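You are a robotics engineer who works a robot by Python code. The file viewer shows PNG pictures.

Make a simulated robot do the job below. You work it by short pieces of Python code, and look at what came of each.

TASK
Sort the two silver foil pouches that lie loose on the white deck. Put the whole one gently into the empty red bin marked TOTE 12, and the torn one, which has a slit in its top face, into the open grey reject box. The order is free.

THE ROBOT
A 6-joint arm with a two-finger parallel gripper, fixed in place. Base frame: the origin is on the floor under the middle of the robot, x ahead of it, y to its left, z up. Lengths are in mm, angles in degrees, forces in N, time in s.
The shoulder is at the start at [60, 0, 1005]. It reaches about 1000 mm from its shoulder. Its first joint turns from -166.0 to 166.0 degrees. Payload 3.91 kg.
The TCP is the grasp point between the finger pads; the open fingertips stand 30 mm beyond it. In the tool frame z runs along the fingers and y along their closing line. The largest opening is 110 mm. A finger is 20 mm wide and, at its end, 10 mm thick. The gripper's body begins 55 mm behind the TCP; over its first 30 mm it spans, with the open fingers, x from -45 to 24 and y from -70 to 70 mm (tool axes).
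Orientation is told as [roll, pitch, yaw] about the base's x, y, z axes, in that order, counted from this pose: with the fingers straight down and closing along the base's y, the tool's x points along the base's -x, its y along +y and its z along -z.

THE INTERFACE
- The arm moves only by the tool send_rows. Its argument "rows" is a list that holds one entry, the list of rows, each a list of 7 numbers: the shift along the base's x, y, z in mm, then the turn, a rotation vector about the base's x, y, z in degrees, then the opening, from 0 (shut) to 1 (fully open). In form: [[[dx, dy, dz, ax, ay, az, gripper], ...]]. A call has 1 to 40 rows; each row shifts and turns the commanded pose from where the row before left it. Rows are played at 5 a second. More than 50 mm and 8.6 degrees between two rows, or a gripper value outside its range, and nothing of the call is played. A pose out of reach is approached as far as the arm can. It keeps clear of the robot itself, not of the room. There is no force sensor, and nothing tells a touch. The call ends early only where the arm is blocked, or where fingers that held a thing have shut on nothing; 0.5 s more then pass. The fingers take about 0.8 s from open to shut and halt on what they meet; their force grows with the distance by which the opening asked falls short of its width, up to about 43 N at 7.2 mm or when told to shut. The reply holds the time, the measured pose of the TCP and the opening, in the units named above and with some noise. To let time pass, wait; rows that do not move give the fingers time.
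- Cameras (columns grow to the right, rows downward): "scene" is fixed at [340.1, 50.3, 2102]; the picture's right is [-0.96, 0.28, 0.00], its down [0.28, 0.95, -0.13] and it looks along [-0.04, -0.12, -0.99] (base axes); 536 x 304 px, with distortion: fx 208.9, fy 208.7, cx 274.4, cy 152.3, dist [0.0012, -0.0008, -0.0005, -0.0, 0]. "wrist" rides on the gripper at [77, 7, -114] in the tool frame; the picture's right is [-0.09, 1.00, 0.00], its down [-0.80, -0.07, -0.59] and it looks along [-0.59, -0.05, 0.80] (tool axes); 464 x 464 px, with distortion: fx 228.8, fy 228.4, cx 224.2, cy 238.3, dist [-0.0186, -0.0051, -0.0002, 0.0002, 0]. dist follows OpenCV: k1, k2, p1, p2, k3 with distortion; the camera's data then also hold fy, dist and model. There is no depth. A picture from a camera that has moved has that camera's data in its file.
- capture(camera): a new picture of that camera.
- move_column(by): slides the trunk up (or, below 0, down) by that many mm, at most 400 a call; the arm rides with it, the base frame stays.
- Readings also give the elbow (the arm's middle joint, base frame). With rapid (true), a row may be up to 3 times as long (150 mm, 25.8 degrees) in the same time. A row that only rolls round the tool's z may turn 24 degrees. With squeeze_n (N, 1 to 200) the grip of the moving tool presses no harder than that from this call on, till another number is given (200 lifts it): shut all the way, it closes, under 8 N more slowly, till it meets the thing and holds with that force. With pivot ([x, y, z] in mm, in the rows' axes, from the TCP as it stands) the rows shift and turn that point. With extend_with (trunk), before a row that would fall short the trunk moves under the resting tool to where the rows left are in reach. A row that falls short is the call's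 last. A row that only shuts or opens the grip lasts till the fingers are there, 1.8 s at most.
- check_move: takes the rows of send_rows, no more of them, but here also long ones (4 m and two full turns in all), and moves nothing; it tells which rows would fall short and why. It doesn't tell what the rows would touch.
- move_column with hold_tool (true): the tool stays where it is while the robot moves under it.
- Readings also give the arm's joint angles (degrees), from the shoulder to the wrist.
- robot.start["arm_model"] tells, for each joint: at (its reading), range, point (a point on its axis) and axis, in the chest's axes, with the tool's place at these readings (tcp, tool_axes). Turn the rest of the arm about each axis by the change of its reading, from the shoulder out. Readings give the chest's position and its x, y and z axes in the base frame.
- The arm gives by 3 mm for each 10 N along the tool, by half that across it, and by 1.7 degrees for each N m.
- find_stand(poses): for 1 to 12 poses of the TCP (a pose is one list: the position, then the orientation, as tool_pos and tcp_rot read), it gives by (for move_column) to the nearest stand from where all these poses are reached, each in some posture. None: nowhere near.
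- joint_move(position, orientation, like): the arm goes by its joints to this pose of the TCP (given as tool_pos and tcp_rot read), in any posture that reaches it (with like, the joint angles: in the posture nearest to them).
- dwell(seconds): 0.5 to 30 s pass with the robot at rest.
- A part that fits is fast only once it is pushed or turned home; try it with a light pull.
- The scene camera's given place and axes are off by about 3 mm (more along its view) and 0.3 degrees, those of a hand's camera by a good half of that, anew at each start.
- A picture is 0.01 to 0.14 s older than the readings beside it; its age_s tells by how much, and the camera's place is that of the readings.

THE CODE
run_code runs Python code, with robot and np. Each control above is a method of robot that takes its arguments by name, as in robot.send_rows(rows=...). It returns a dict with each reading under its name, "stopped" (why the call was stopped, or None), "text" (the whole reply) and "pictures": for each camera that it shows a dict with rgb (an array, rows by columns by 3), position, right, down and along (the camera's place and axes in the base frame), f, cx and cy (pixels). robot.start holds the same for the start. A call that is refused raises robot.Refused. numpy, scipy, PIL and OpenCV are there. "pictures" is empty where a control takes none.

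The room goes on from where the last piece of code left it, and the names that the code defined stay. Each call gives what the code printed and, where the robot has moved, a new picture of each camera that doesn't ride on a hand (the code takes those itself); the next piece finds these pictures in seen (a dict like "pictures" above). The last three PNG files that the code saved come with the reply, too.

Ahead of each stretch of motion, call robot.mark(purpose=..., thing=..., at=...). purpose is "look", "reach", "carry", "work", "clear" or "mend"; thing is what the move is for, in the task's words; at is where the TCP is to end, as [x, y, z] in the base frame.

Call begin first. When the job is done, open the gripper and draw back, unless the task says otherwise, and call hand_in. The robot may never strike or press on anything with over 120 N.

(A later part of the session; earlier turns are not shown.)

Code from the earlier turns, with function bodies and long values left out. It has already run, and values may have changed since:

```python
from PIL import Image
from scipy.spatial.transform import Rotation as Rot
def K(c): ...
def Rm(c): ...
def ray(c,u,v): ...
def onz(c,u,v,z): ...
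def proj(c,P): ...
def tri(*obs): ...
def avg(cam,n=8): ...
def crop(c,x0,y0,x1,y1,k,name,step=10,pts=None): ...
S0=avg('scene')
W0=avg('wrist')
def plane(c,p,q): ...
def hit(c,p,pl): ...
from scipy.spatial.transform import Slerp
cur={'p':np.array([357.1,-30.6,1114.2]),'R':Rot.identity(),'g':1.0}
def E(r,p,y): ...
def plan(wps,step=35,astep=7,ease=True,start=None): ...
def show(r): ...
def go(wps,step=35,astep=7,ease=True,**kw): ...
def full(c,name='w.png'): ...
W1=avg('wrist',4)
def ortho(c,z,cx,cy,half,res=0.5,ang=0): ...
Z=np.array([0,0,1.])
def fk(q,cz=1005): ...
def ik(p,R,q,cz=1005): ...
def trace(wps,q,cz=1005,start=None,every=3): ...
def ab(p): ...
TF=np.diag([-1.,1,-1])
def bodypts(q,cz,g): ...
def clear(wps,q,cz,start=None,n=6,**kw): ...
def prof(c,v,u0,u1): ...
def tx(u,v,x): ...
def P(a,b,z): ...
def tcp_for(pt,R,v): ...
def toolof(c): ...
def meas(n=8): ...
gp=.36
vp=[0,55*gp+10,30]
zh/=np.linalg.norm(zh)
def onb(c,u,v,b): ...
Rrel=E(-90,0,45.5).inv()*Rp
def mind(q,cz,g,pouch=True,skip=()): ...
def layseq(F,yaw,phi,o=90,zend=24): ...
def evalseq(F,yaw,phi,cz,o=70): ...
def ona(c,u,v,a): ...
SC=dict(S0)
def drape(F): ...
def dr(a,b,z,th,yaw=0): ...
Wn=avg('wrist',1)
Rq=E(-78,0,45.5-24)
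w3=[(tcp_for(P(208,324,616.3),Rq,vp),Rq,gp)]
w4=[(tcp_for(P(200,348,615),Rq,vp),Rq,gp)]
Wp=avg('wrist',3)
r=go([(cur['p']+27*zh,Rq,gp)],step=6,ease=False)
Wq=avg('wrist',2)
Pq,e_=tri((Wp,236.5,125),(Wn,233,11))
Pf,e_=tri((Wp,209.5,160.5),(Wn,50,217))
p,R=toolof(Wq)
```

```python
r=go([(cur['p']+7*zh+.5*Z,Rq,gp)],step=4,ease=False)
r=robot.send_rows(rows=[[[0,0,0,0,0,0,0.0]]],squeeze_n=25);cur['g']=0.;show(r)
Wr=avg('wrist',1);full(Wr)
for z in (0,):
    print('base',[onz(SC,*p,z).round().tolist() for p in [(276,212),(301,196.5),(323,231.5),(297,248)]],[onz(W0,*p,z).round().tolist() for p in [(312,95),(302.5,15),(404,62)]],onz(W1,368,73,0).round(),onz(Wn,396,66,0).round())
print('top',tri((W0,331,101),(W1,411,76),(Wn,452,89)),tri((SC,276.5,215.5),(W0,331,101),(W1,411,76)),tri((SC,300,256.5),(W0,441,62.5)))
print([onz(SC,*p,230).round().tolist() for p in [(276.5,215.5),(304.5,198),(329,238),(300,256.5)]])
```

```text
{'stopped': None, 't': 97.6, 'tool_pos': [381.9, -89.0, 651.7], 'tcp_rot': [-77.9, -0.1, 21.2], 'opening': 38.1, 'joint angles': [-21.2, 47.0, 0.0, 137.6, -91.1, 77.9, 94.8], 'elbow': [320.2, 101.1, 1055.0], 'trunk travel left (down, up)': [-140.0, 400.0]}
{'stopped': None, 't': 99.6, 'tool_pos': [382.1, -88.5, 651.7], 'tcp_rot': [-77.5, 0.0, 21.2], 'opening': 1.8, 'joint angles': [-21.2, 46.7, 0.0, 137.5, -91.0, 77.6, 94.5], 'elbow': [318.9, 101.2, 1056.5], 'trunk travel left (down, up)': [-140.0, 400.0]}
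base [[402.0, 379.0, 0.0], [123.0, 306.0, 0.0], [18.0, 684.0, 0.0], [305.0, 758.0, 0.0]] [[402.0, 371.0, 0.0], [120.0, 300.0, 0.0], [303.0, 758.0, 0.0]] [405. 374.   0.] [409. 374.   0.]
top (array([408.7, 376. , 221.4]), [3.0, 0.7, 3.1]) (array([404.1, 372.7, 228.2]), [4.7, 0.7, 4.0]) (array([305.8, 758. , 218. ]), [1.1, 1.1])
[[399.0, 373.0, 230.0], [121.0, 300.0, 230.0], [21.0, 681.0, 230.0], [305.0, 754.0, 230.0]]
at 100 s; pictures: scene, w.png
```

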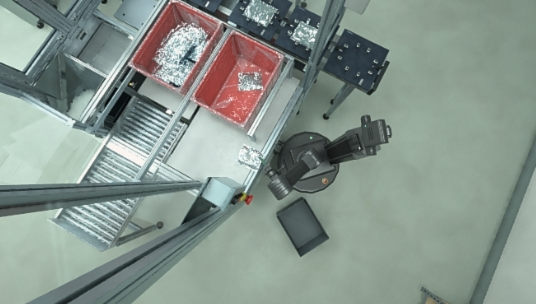

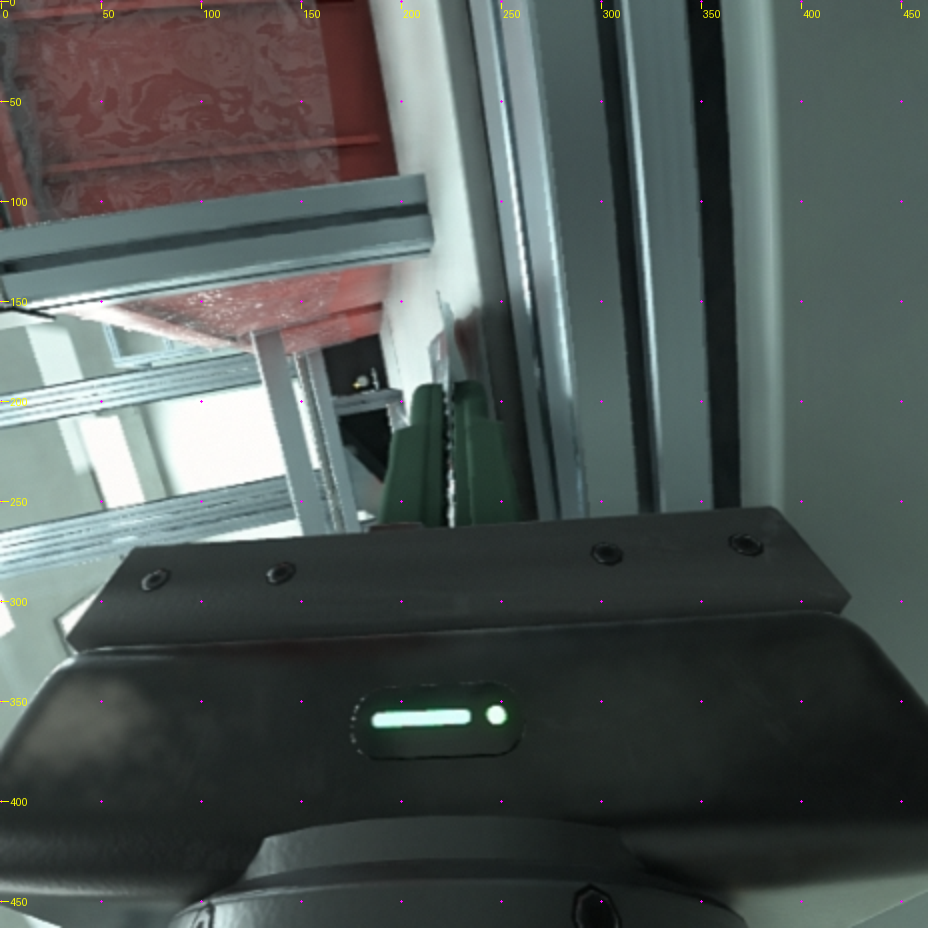

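```python
bc=np.array([212,529,0.]);bl=np.array([np.cos(np.radians(104.5)),np.sin(np.radians(104.5)),0]);bw=np.array([bl[1],-bl[0],0])
BOX=[[(-200,200),(138,148),(0,228)],[(-200,200),(-148,-138),(0,228)],[(190,200),(-148,148),(0,228)],[(-200,-190),(-148,148),(0,228)]]
def boxd(q,cz,g):
    best=(1e9,)
    for nm,Pp,rad in bodypts(q,cz,g):
        u=np.array([(Pp-bc)@bl,(Pp-bc)@bw,Pp[2]])
        for i,bx in enumerate(BOX):
            bx=np.array(bx);best=min(best,(round(np.linalg.norm(np.maximum(0,np.maximum(bx[:,0]-u,u-bx[:,1])))-rad),nm,i))
    return best
Rr=E(-5,0,14.5)*Rrel;NT2=np.array([0,0,3.])
def Bp(l,w_,z): return (tcp_for(bc+l*bl+w_*bw+z*Z,Rr,NT2),Rr,0.)
sl=Slerp([0,1],Rot.concatenate([Rq,Rr]))
l1=[(P(208,335,770),sl(.25),0.),(P(205,300,830),sl(.45),0.)]
l2=[(P(250,200,830),sl(.75),0.),([310,190,770],sl(.92),0.),([255,370,600],Rr,0.),Bp(-85,-28,440)]
l3=[Bp(-100,-28,260),Bp(-100,-28,190),Bp(-65,-28,160),Bp(-10,-28,115),Bp(35,-28,62)]
l4=[(l3[-1][0]+25*bl,Rr,.3)]
for w_ in (l1,l1+l2,l1+l2+l3+l4): print(robot.check_move(rows=[plan(w_,step=45)])['text'][:250])
q=clear(l1+l2,r['joint angles'],725,n=6);trace(l1+l2,r['joint angles'],725,every=2)
for p,R,g in l3+l4:
    q,c=ik(p,R,q,725);print(p.round(),q.round(),round(c),boxd(q,725,g))
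```

```text
every row is in reach
every row is in reach
would fall short: row 33, 34 (row 33: joint 2 at its end (1 is at the shoulder); short by 16.0 mm and 0.0 degrees; the last pose is in reach with the trunk moved by -50.0 mm; with extend_with the robot looks for a place from which the rows are in rea
('fing', 'deck') (25, [381.0, -89.0, 666.0])
('fing', 'frail') (35, [381.0, -89.0, 666.0])
('hand', 'frail') (37, [381.0, -89.0, 666.0])
('hand', 'door') (47, [381.0, -89.0, 666.0])
('wrist', 'estop') (59, [318.0, 39.0, 830.0])
('hand', 'estop') (61, [313.0, 135.0, 792.0])
q end [-71.  63.  -0.  80.  23.  55.  42.]
[381. -89. 666.] [-21.  42.   0. 137. -89.  76.  89.] 0.0 elb [ 296.   92. 1076.] wr [311.  97. 716.]
[383. -87. 728.] [-22.  24.   0. 133. -75.  70.  62.] 0.0 elb [ 181.   49. 1138.] wr [329.  92. 812.]
[375. -79. 791.] [-24.  11.   0. 123. -56.  74.  36.] 0.0 elb [  90.   13. 1157.] wr [344.  85. 909.]
[352. -50. 830.] [-27.   4.   0. 113. -38.  85.  21.] 0.0 elb [  45.   -7. 1158.] wr [348.  89. 981.]
[329.   9. 830.] [-32.   4.   0. 107. -22.  93.  21.] 0.0 elb [  46.   -9. 1158.] wr [ 354.  115. 1003.]
[316.  71. 817.] [-38.   7.   0. 102. -10.  95.  24.] 0.0 elb [  64.    3. 1158.] wr [ 361.  151. 1000.]
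[313. 135. 792.] [-43.  13.   0.  99.  -2.  93.  29.] 0.0 elb [  93.   31. 1156.] wr [370. 199. 978.]
[308. 197. 763.] [-47.  18.   0.  96.   5.  89.  33.] 0.0 elb [ 120.   65. 1149.] wr [375. 245. 951.]
[293. 246. 717.] [-53.  24.   0.  96.   8.  82.  36.] 0.0 elb [ 141.  105. 1137.] wr [363. 289. 905.]
[278. 295. 670.] [-57.  31.   0.  94.  12.  76.  39.] 0.0 elb [ 158.  152. 1118.] wr [351. 333. 858.]
[263. 345. 624.] [-61.  39.  -0.  91.  15.  71.  40.] 0.0 elb [ 171.  201. 1092.] wr [340. 377. 811.]
[246. 383. 571.] [-65.  46.   0.  88.  18.  65.  41.] 0.0 elb [ 179.  250. 1058.] wr [324. 413. 758.]
[228. 410. 510.] [-68.  54.   0.  85.  20.  59.  41.] 0.0 elb [ 181.  296. 1017.] wr [306. 440. 697.]
[211. 435. 455.] [-70.  62.  -0.  81.  22.  56.  42.] 0.0 elb [179. 334. 973.] wr [289. 464. 642.]
[207. 440. 443.] [-71.  63.  -0.  80.  23.  55.  42.] 0.0 elb [178. 342. 963.] wr [286. 470. 630.]
[211. 426. 263.] [-70.  85.   0.  69.  26.  45.  35.] 0 (74, 'hand', 3)
[211. 426. 193.] [-70.  95.   0.  61.  27.  44.  34.] 0 (21, 'hand', 3)
[202. 459. 163.] [-72.  99.   0.  52.  26.  47.  38.] 0 (56, 'hand', 3)
[189. 513. 118.] [-75. 108.   0.  35.  24.  54.  45.] 0 (60, 'wrist', 0)
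[177. 556.  65.] [-77. 121.  -0.  10.  22.  64.  52.] 0 (33, 'wrist', 0)
[171. 581.  65.] [-78. 126.  -0.  -2.  21.  71.  56.] 0 (33, 'wrist', 0)
at 100 s; pictures: scene
```

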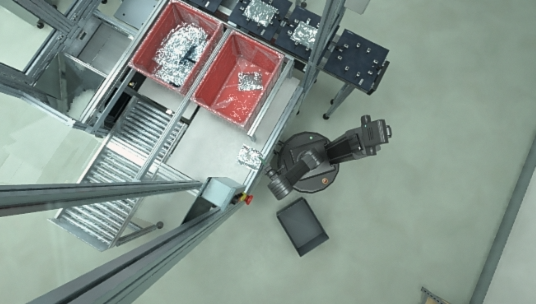

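```python
robot.mark(purpose='carry',thing='torn silver foil pouch',at=Bp(60,-28,55)[0].round().tolist())
r=go(l1,step=25,astep=5)
Ws=avg('wrist',1);full(Ws)
```

```text
{'stopped': None, 't': 102.2, 'tool_pos': [357.0, -63.7, 829.9], 'tcp_rot': [-44.5, 9.2, 13.1], 'opening': 1.9, 'joint angles': [-25.2, 4.6, 0.0, 114.9, -41.9, 83.1, 22.3], 'elbow': [47.7, -7.2, 1159.4], 'trunk travel left (down, up)': [-140.0, 400.0]}
at 102 s; pictures: scene, w.png
```

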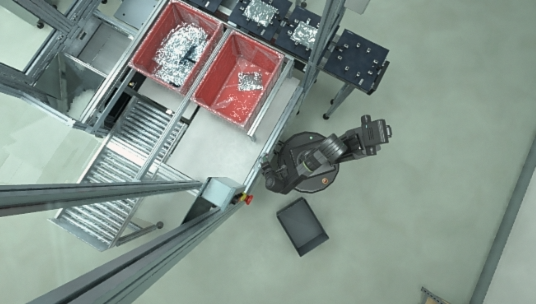

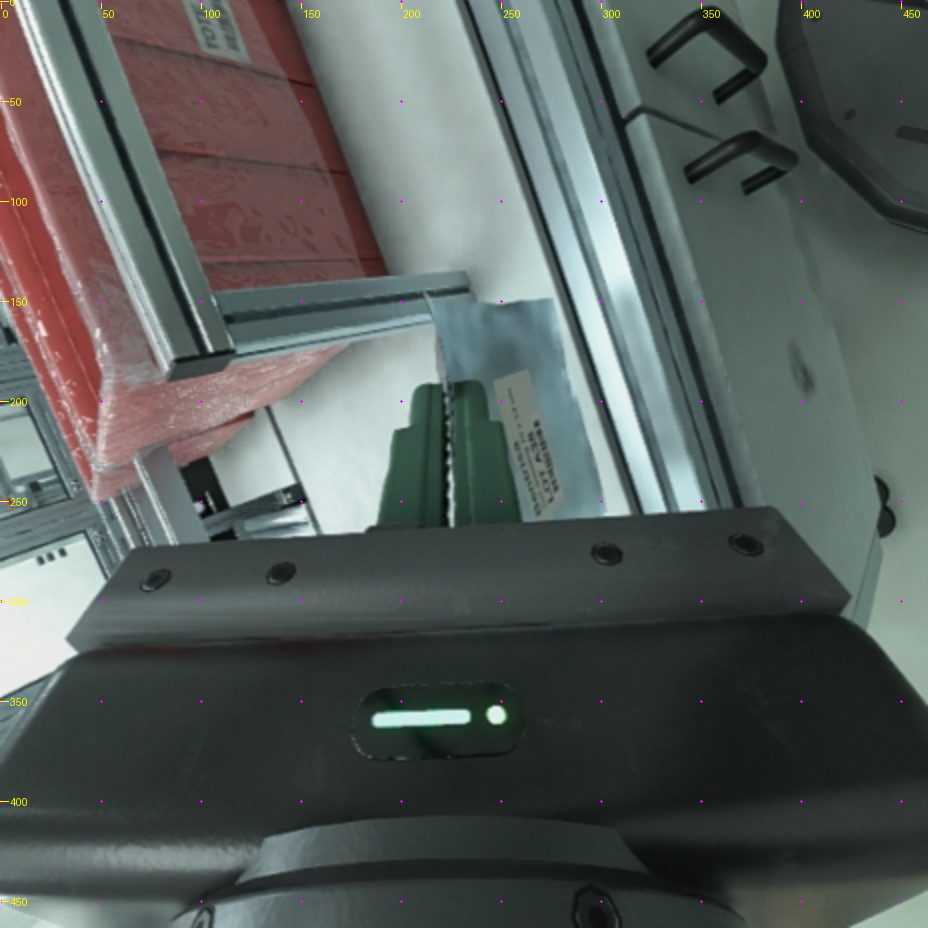

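```python
Image.fromarray(np.rot90(Ws['rgb'][0:50,80:140],-1)).resize((600,720),Image.BICUBIC).save('a.png')
l2[-1]=Bp(-70,-28,440)
r=go(l2,step=34,astep=6);print(cur['p'])
Wt=avg('wrist',1);full(Wt)
S5=avg('scene',2);crop(S5,255,170,355,270,9,'c.png')
```

```text
{'stopped': None, 't': 109.8, 'tool_pos': [204.1, 455.2, 441.3], 'tcp_rot': [-3.2, 23.8, 12.0], 'opening': 1.8, 'joint angles': [-71.9, 63.7, 0.0, 78.0, 22.8, 55.8, 43.3], 'elbow': [171.5, 347.2, 959.3], 'trunk travel left (down, up)': [-140.0, 400.0]}
[203.56543484 454.65449024 442.73766933]
at 111 s; pictures: scene, a.png, w.png, c.png
```

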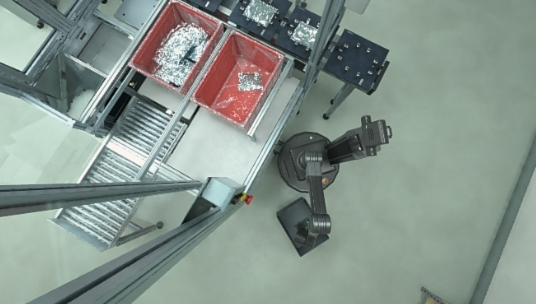

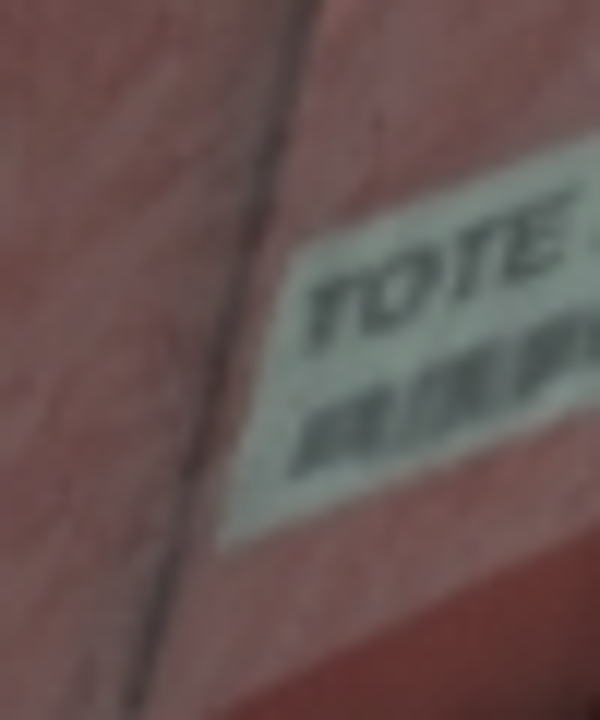

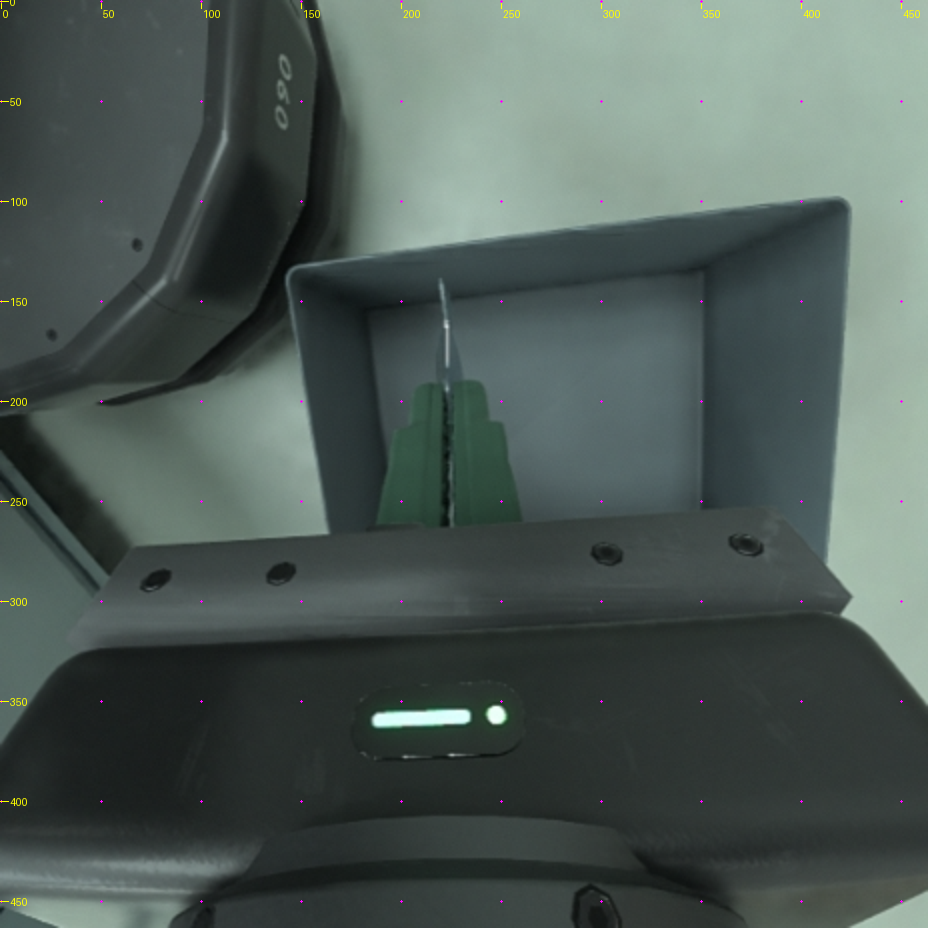

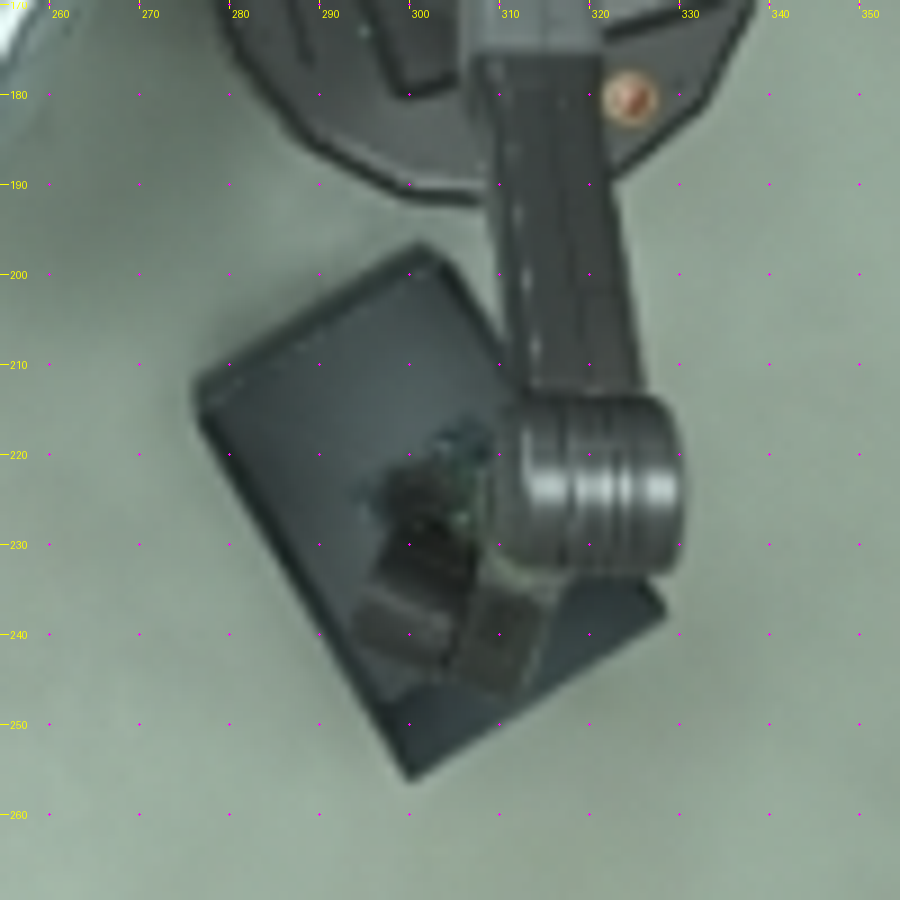

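```python
lw=lambda p:np.array([(p-bc)@bl,(p-bc)@bw,p[2]]).round()
chk=[lw(onz(Wt,142,133,225)),lw(onz(Wt,425,97,225)),lw(onz(Wt,183,154,5)),lw(onz(Wt,352,134,5))];print(chk)
assert abs(chk[0][0]+198)<15 and abs(chk[0][1]+146)<15
r=robot.move_column(by=-120);show(r);cur['p']=cur['p']-[0,0,120]
l3=[Bp(-88,-28,250),Bp(-85,-28,188),Bp(-45,-28,163),Bp(10,-28,125)]
l3b=[Bp(45,-28,85),Bp(62,-28,55)]
l4=[(l3b[-1][0]+25*bl,Rr,.3)]
t=robot.check_move(rows=[plan(l3+l3b+l4)])['text'];print(t)
q=np.array(r['joint angles'])
for p,R,g in l3+l3b+l4:
    q,c=ik(p,R,q,605);print(p.round(),q.round(),round(c),boxd(q,605,g))
if t.startswith('every'):
    r=go(l3,step=16)
    Wu=avg('wrist',1);full(Wu)
```

```text
[array([-201., -143.,  225.]), array([ 191., -143.,  225.]), array([-198., -141.,    5.]), array([ 192., -141.,    5.])]
{'stopped': None, 't': 115.5, 'tool_pos': [201.6, 454.0, 322.2], 'tcp_rot': [-3.2, 23.8, 12.0], 'opening': 1.8, 'joint angles': [-71.8, 63.8, 0.0, 78.1, 22.8, 55.8, 43.2], 'elbow': [172.5, 346.0, 837.6], 'trunk travel left (down, up)': [-20.0, 520.0]}
every row is in reach
[208. 437. 253.] [-71.  72.  -0.  77.  24.  50.  39.] 0 (69, 'hand', 3)
[207. 440. 191.] [-71.  80.  -0.  72.  25.  47.  38.] 0 (36, 'hand', 3)
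[197. 479. 166.] [-73.  84.  -0.  64.  25.  50.  41.] 0 (76, 'hand', 3)
[184. 532. 128.] [-76.  91.  -0.  50.  24.  55.  46.] 0 (64, 'cam', 1)
[175. 566.  88.] [-78.  99.   0.  38.  23.  59.  50.] 0 (42, 'wrist', 0)
[171. 582.  58.] [-78. 104.  -0.  29.  23.  62.  52.] 0 (31, 'wrist', 0)
[164. 607.  58.] [-79. 107.  -0.  22.  22.  66.  54.] 0 (20, 'fore', 2)
{'stopped': None, 't': 119.9, 'tool_pos': [182.4, 531.2, 127.8], 'tcp_rot': [-3.4, 23.9, 12.1], 'opening': 1.2, 'joint angles': [-76.0, 91.2, 0.0, 50.9, 24.5, 54.6, 45.9], 'elbow': [164.7, 418.3, 646.5], 'trunk travel left (down, up)': [-20.0, 520.0]}
at 120 s; pictures: scene, w.png
```

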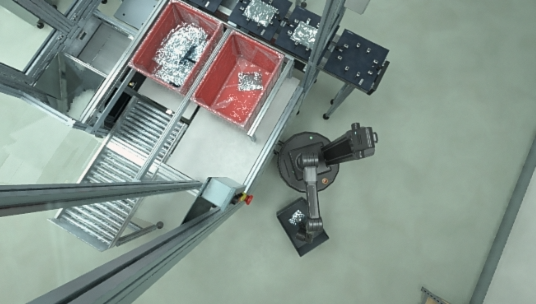

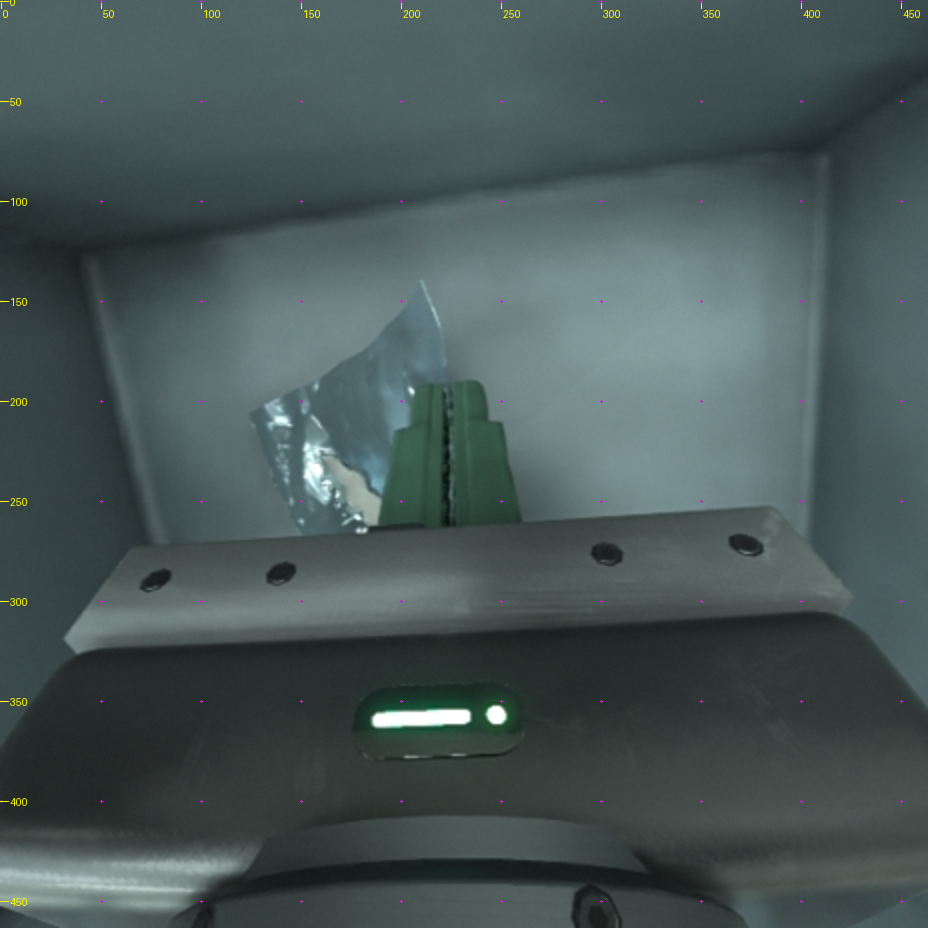

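```python
r=go([Bp(42,-28,85),Bp(56,-28,55)],step=14)
end=Bp(20,-28,400)
robot.mark(purpose='clear',thing='torn silver foil pouch',at=end[0].round().tolist())
r=robot.send_rows(rows=[[[0,0,0,0,0,0,.45]]]);cur['g']=.45
r=go([(cur['p']+14*bl+12*Z,Rr,.55),(cur['p']+14*bl+55*Z,Rr,.6)],step=14,ease=False)
Wv=avg('wrist',1);full(Wv)
```

```text
{'stopped': None, 't': 123.1, 'tool_pos': [171.2, 577.0, 57.0], 'tcp_rot': [-3.4, 23.9, 12.0], 'opening': 1.7, 'joint angles': [-78.1, 103.6, 0.0, 31.3, 23.4, 60.5, 50.9], 'elbow': [147.9, 418.2, 553.2], 'trunk travel left (down, up)': [-20.0, 520.0]}
{'stopped': None, 't': 125.6, 'tool_pos': [167.7, 589.8, 112.1], 'tcp_rot': [-3.3, 24.2, 12.0], 'opening': 64.9, 'joint angles': [-78.5, 97.2, 0.0, 36.0, 23.4, 62.3, 51.8], 'elbow': [148.6, 422.6, 601.2], 'trunk travel left (down, up)': [-20.0, 520.0]}
at 126 s; pictures: scene, w.png
```

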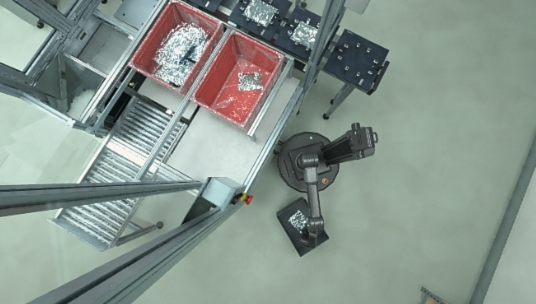

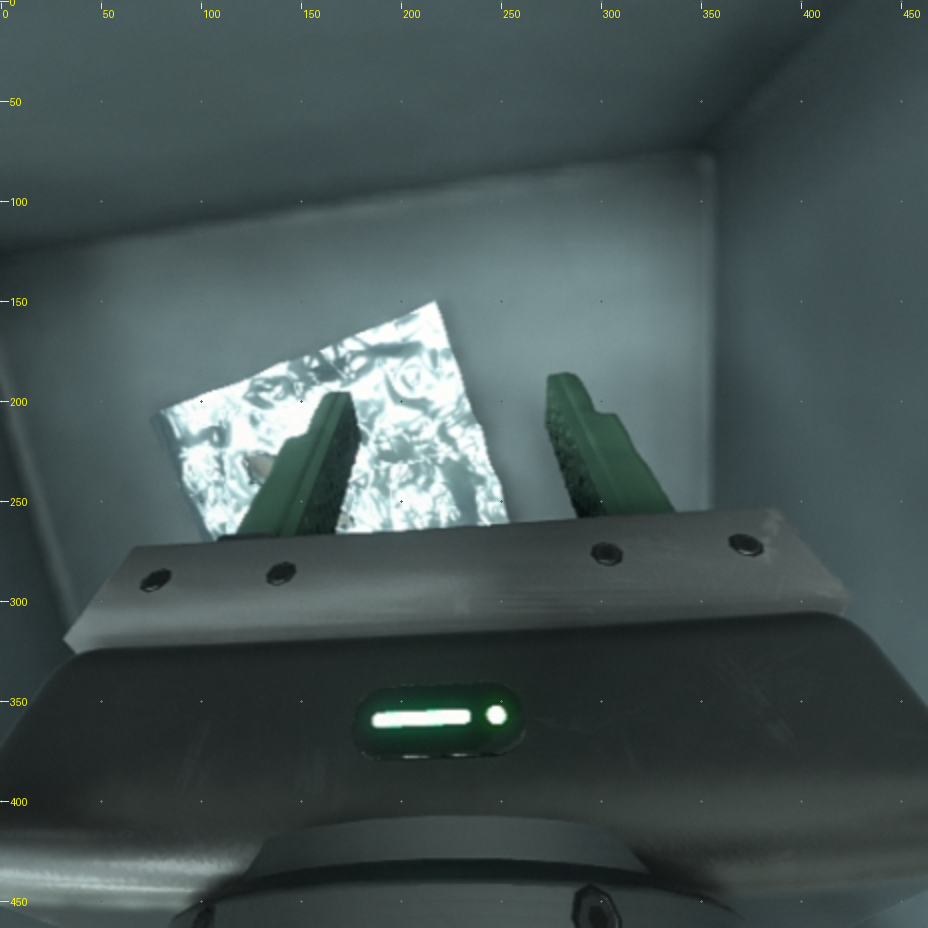

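```python
r=go([(end[0],Rr,1.)],step=38)
Wz=avg('wrist',2);full(Wz)
Sz=avg('scene',6);crop(Sz,110,0,400,280,4,'c.png',step=50)
a=S0['rgb'].astype(float);b=Sz['rgb'].astype(float);b*=np.median(a)/np.median(b)
Image.fromarray(np.clip(np.abs(a-b).mean(2)*4,0,255).astype(np.uint8)).resize((1340,760)).save('a.png')
```

```text
{'stopped': None, 't': 128.0, 'tool_pos': [180.3, 541.1, 400.6], 'tcp_rot': [-3.6, 24.1, 12.0], 'opening': 108.0, 'joint angles': [-76.4, 60.8, 0.0, 64.8, 21.4, 69.8, 53.5], 'elbow': [144.5, 343.8, 860.6], 'trunk travel left (down, up)': [-20.0, 520.0]}
at 128 s; pictures: scene, w.png, c.png, a.png
```

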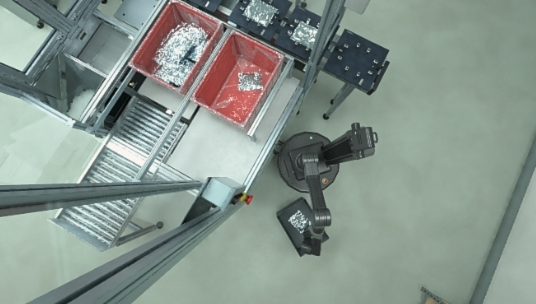

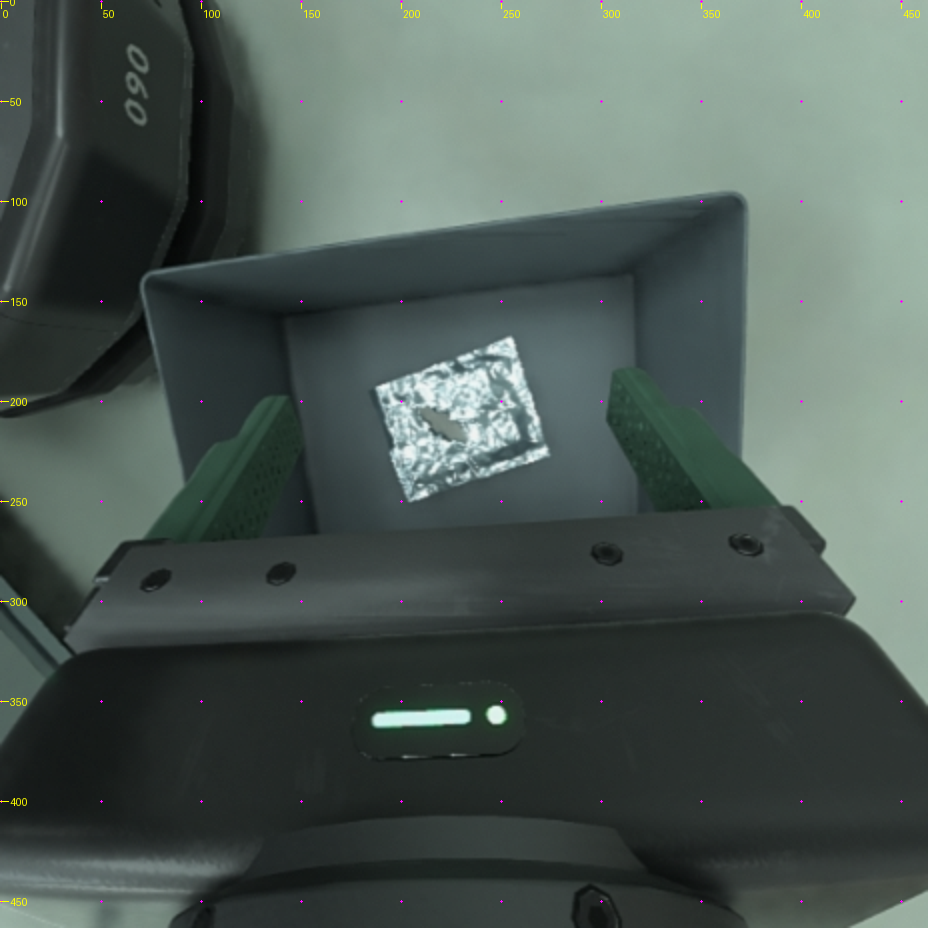

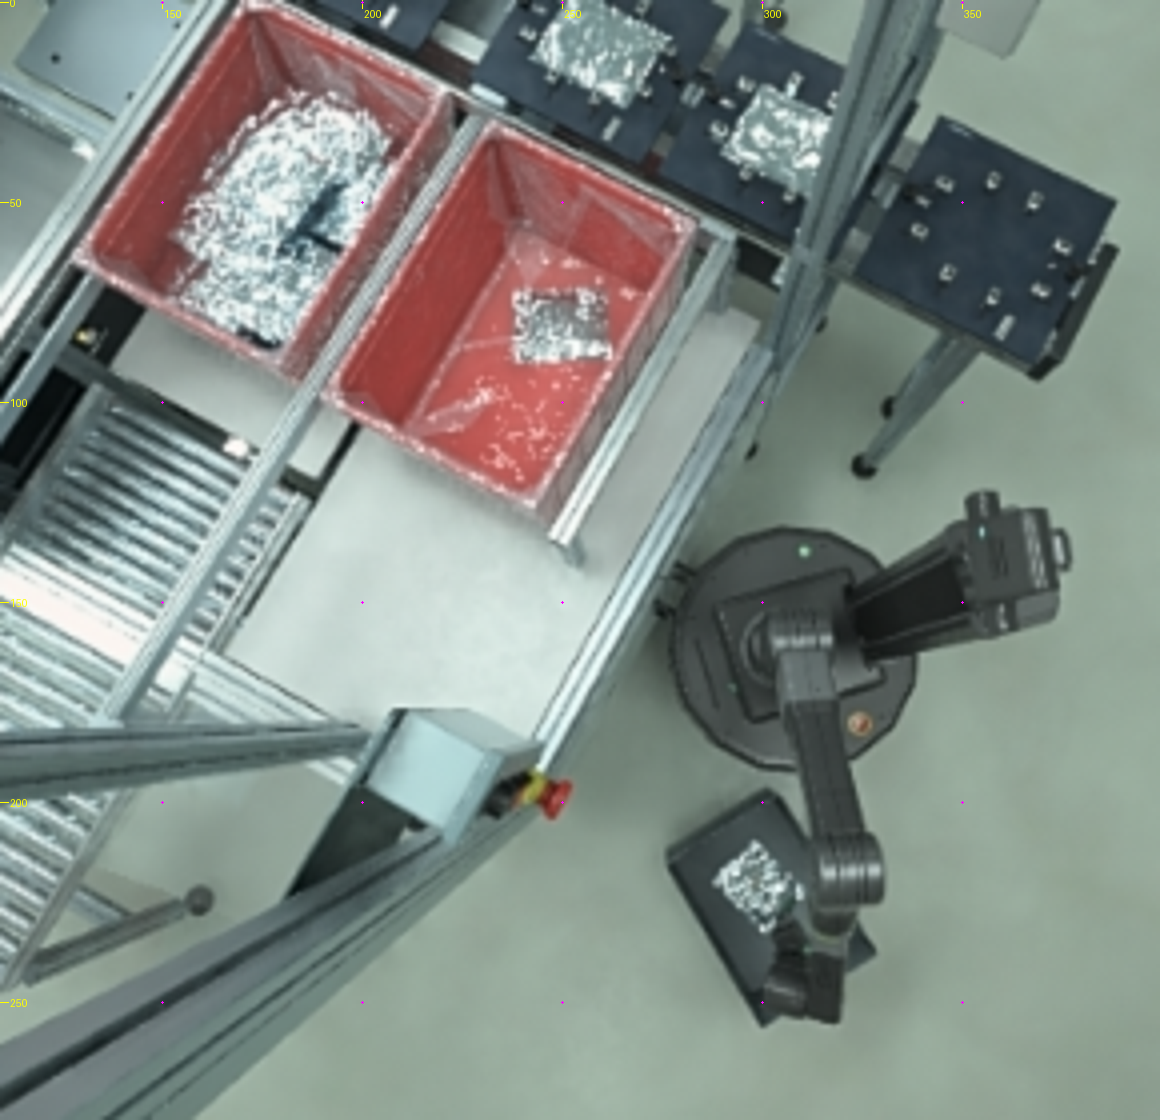

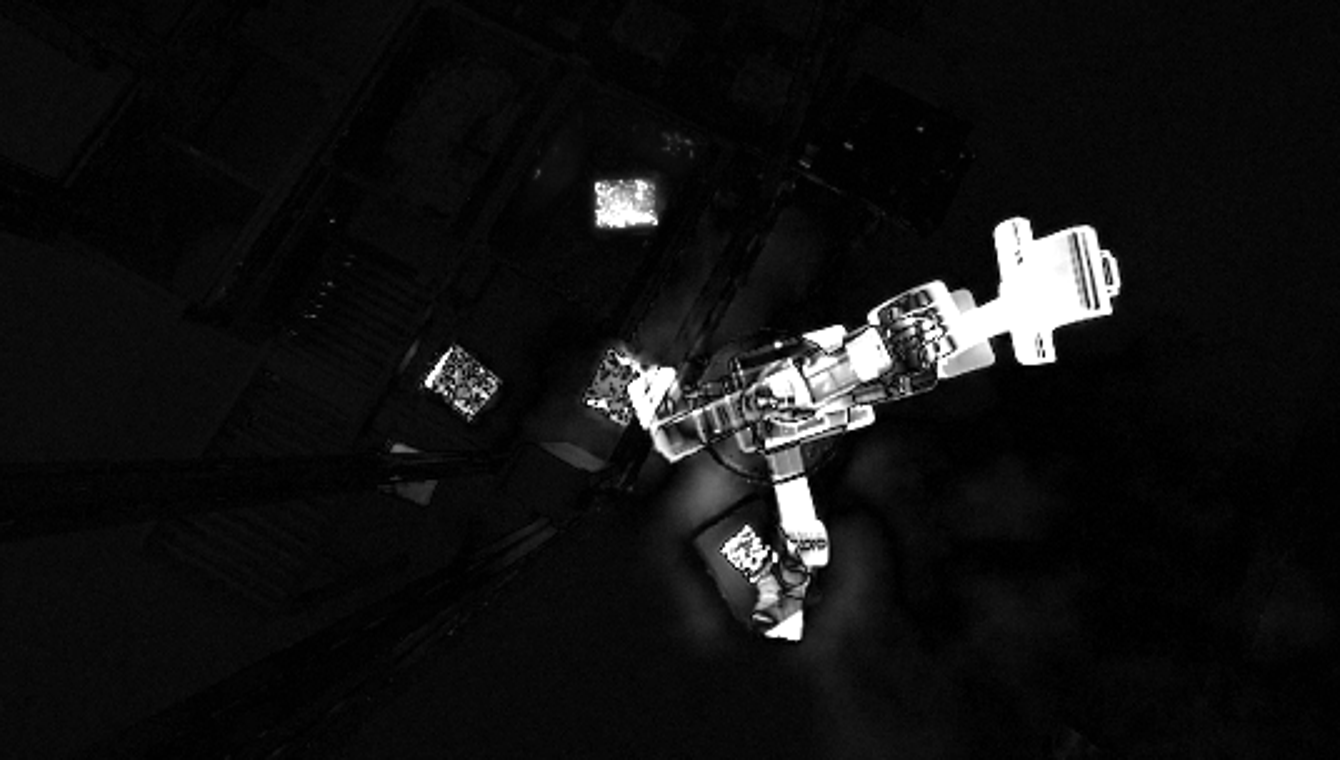

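Request:
hand_in()

```text
Handed in.
```

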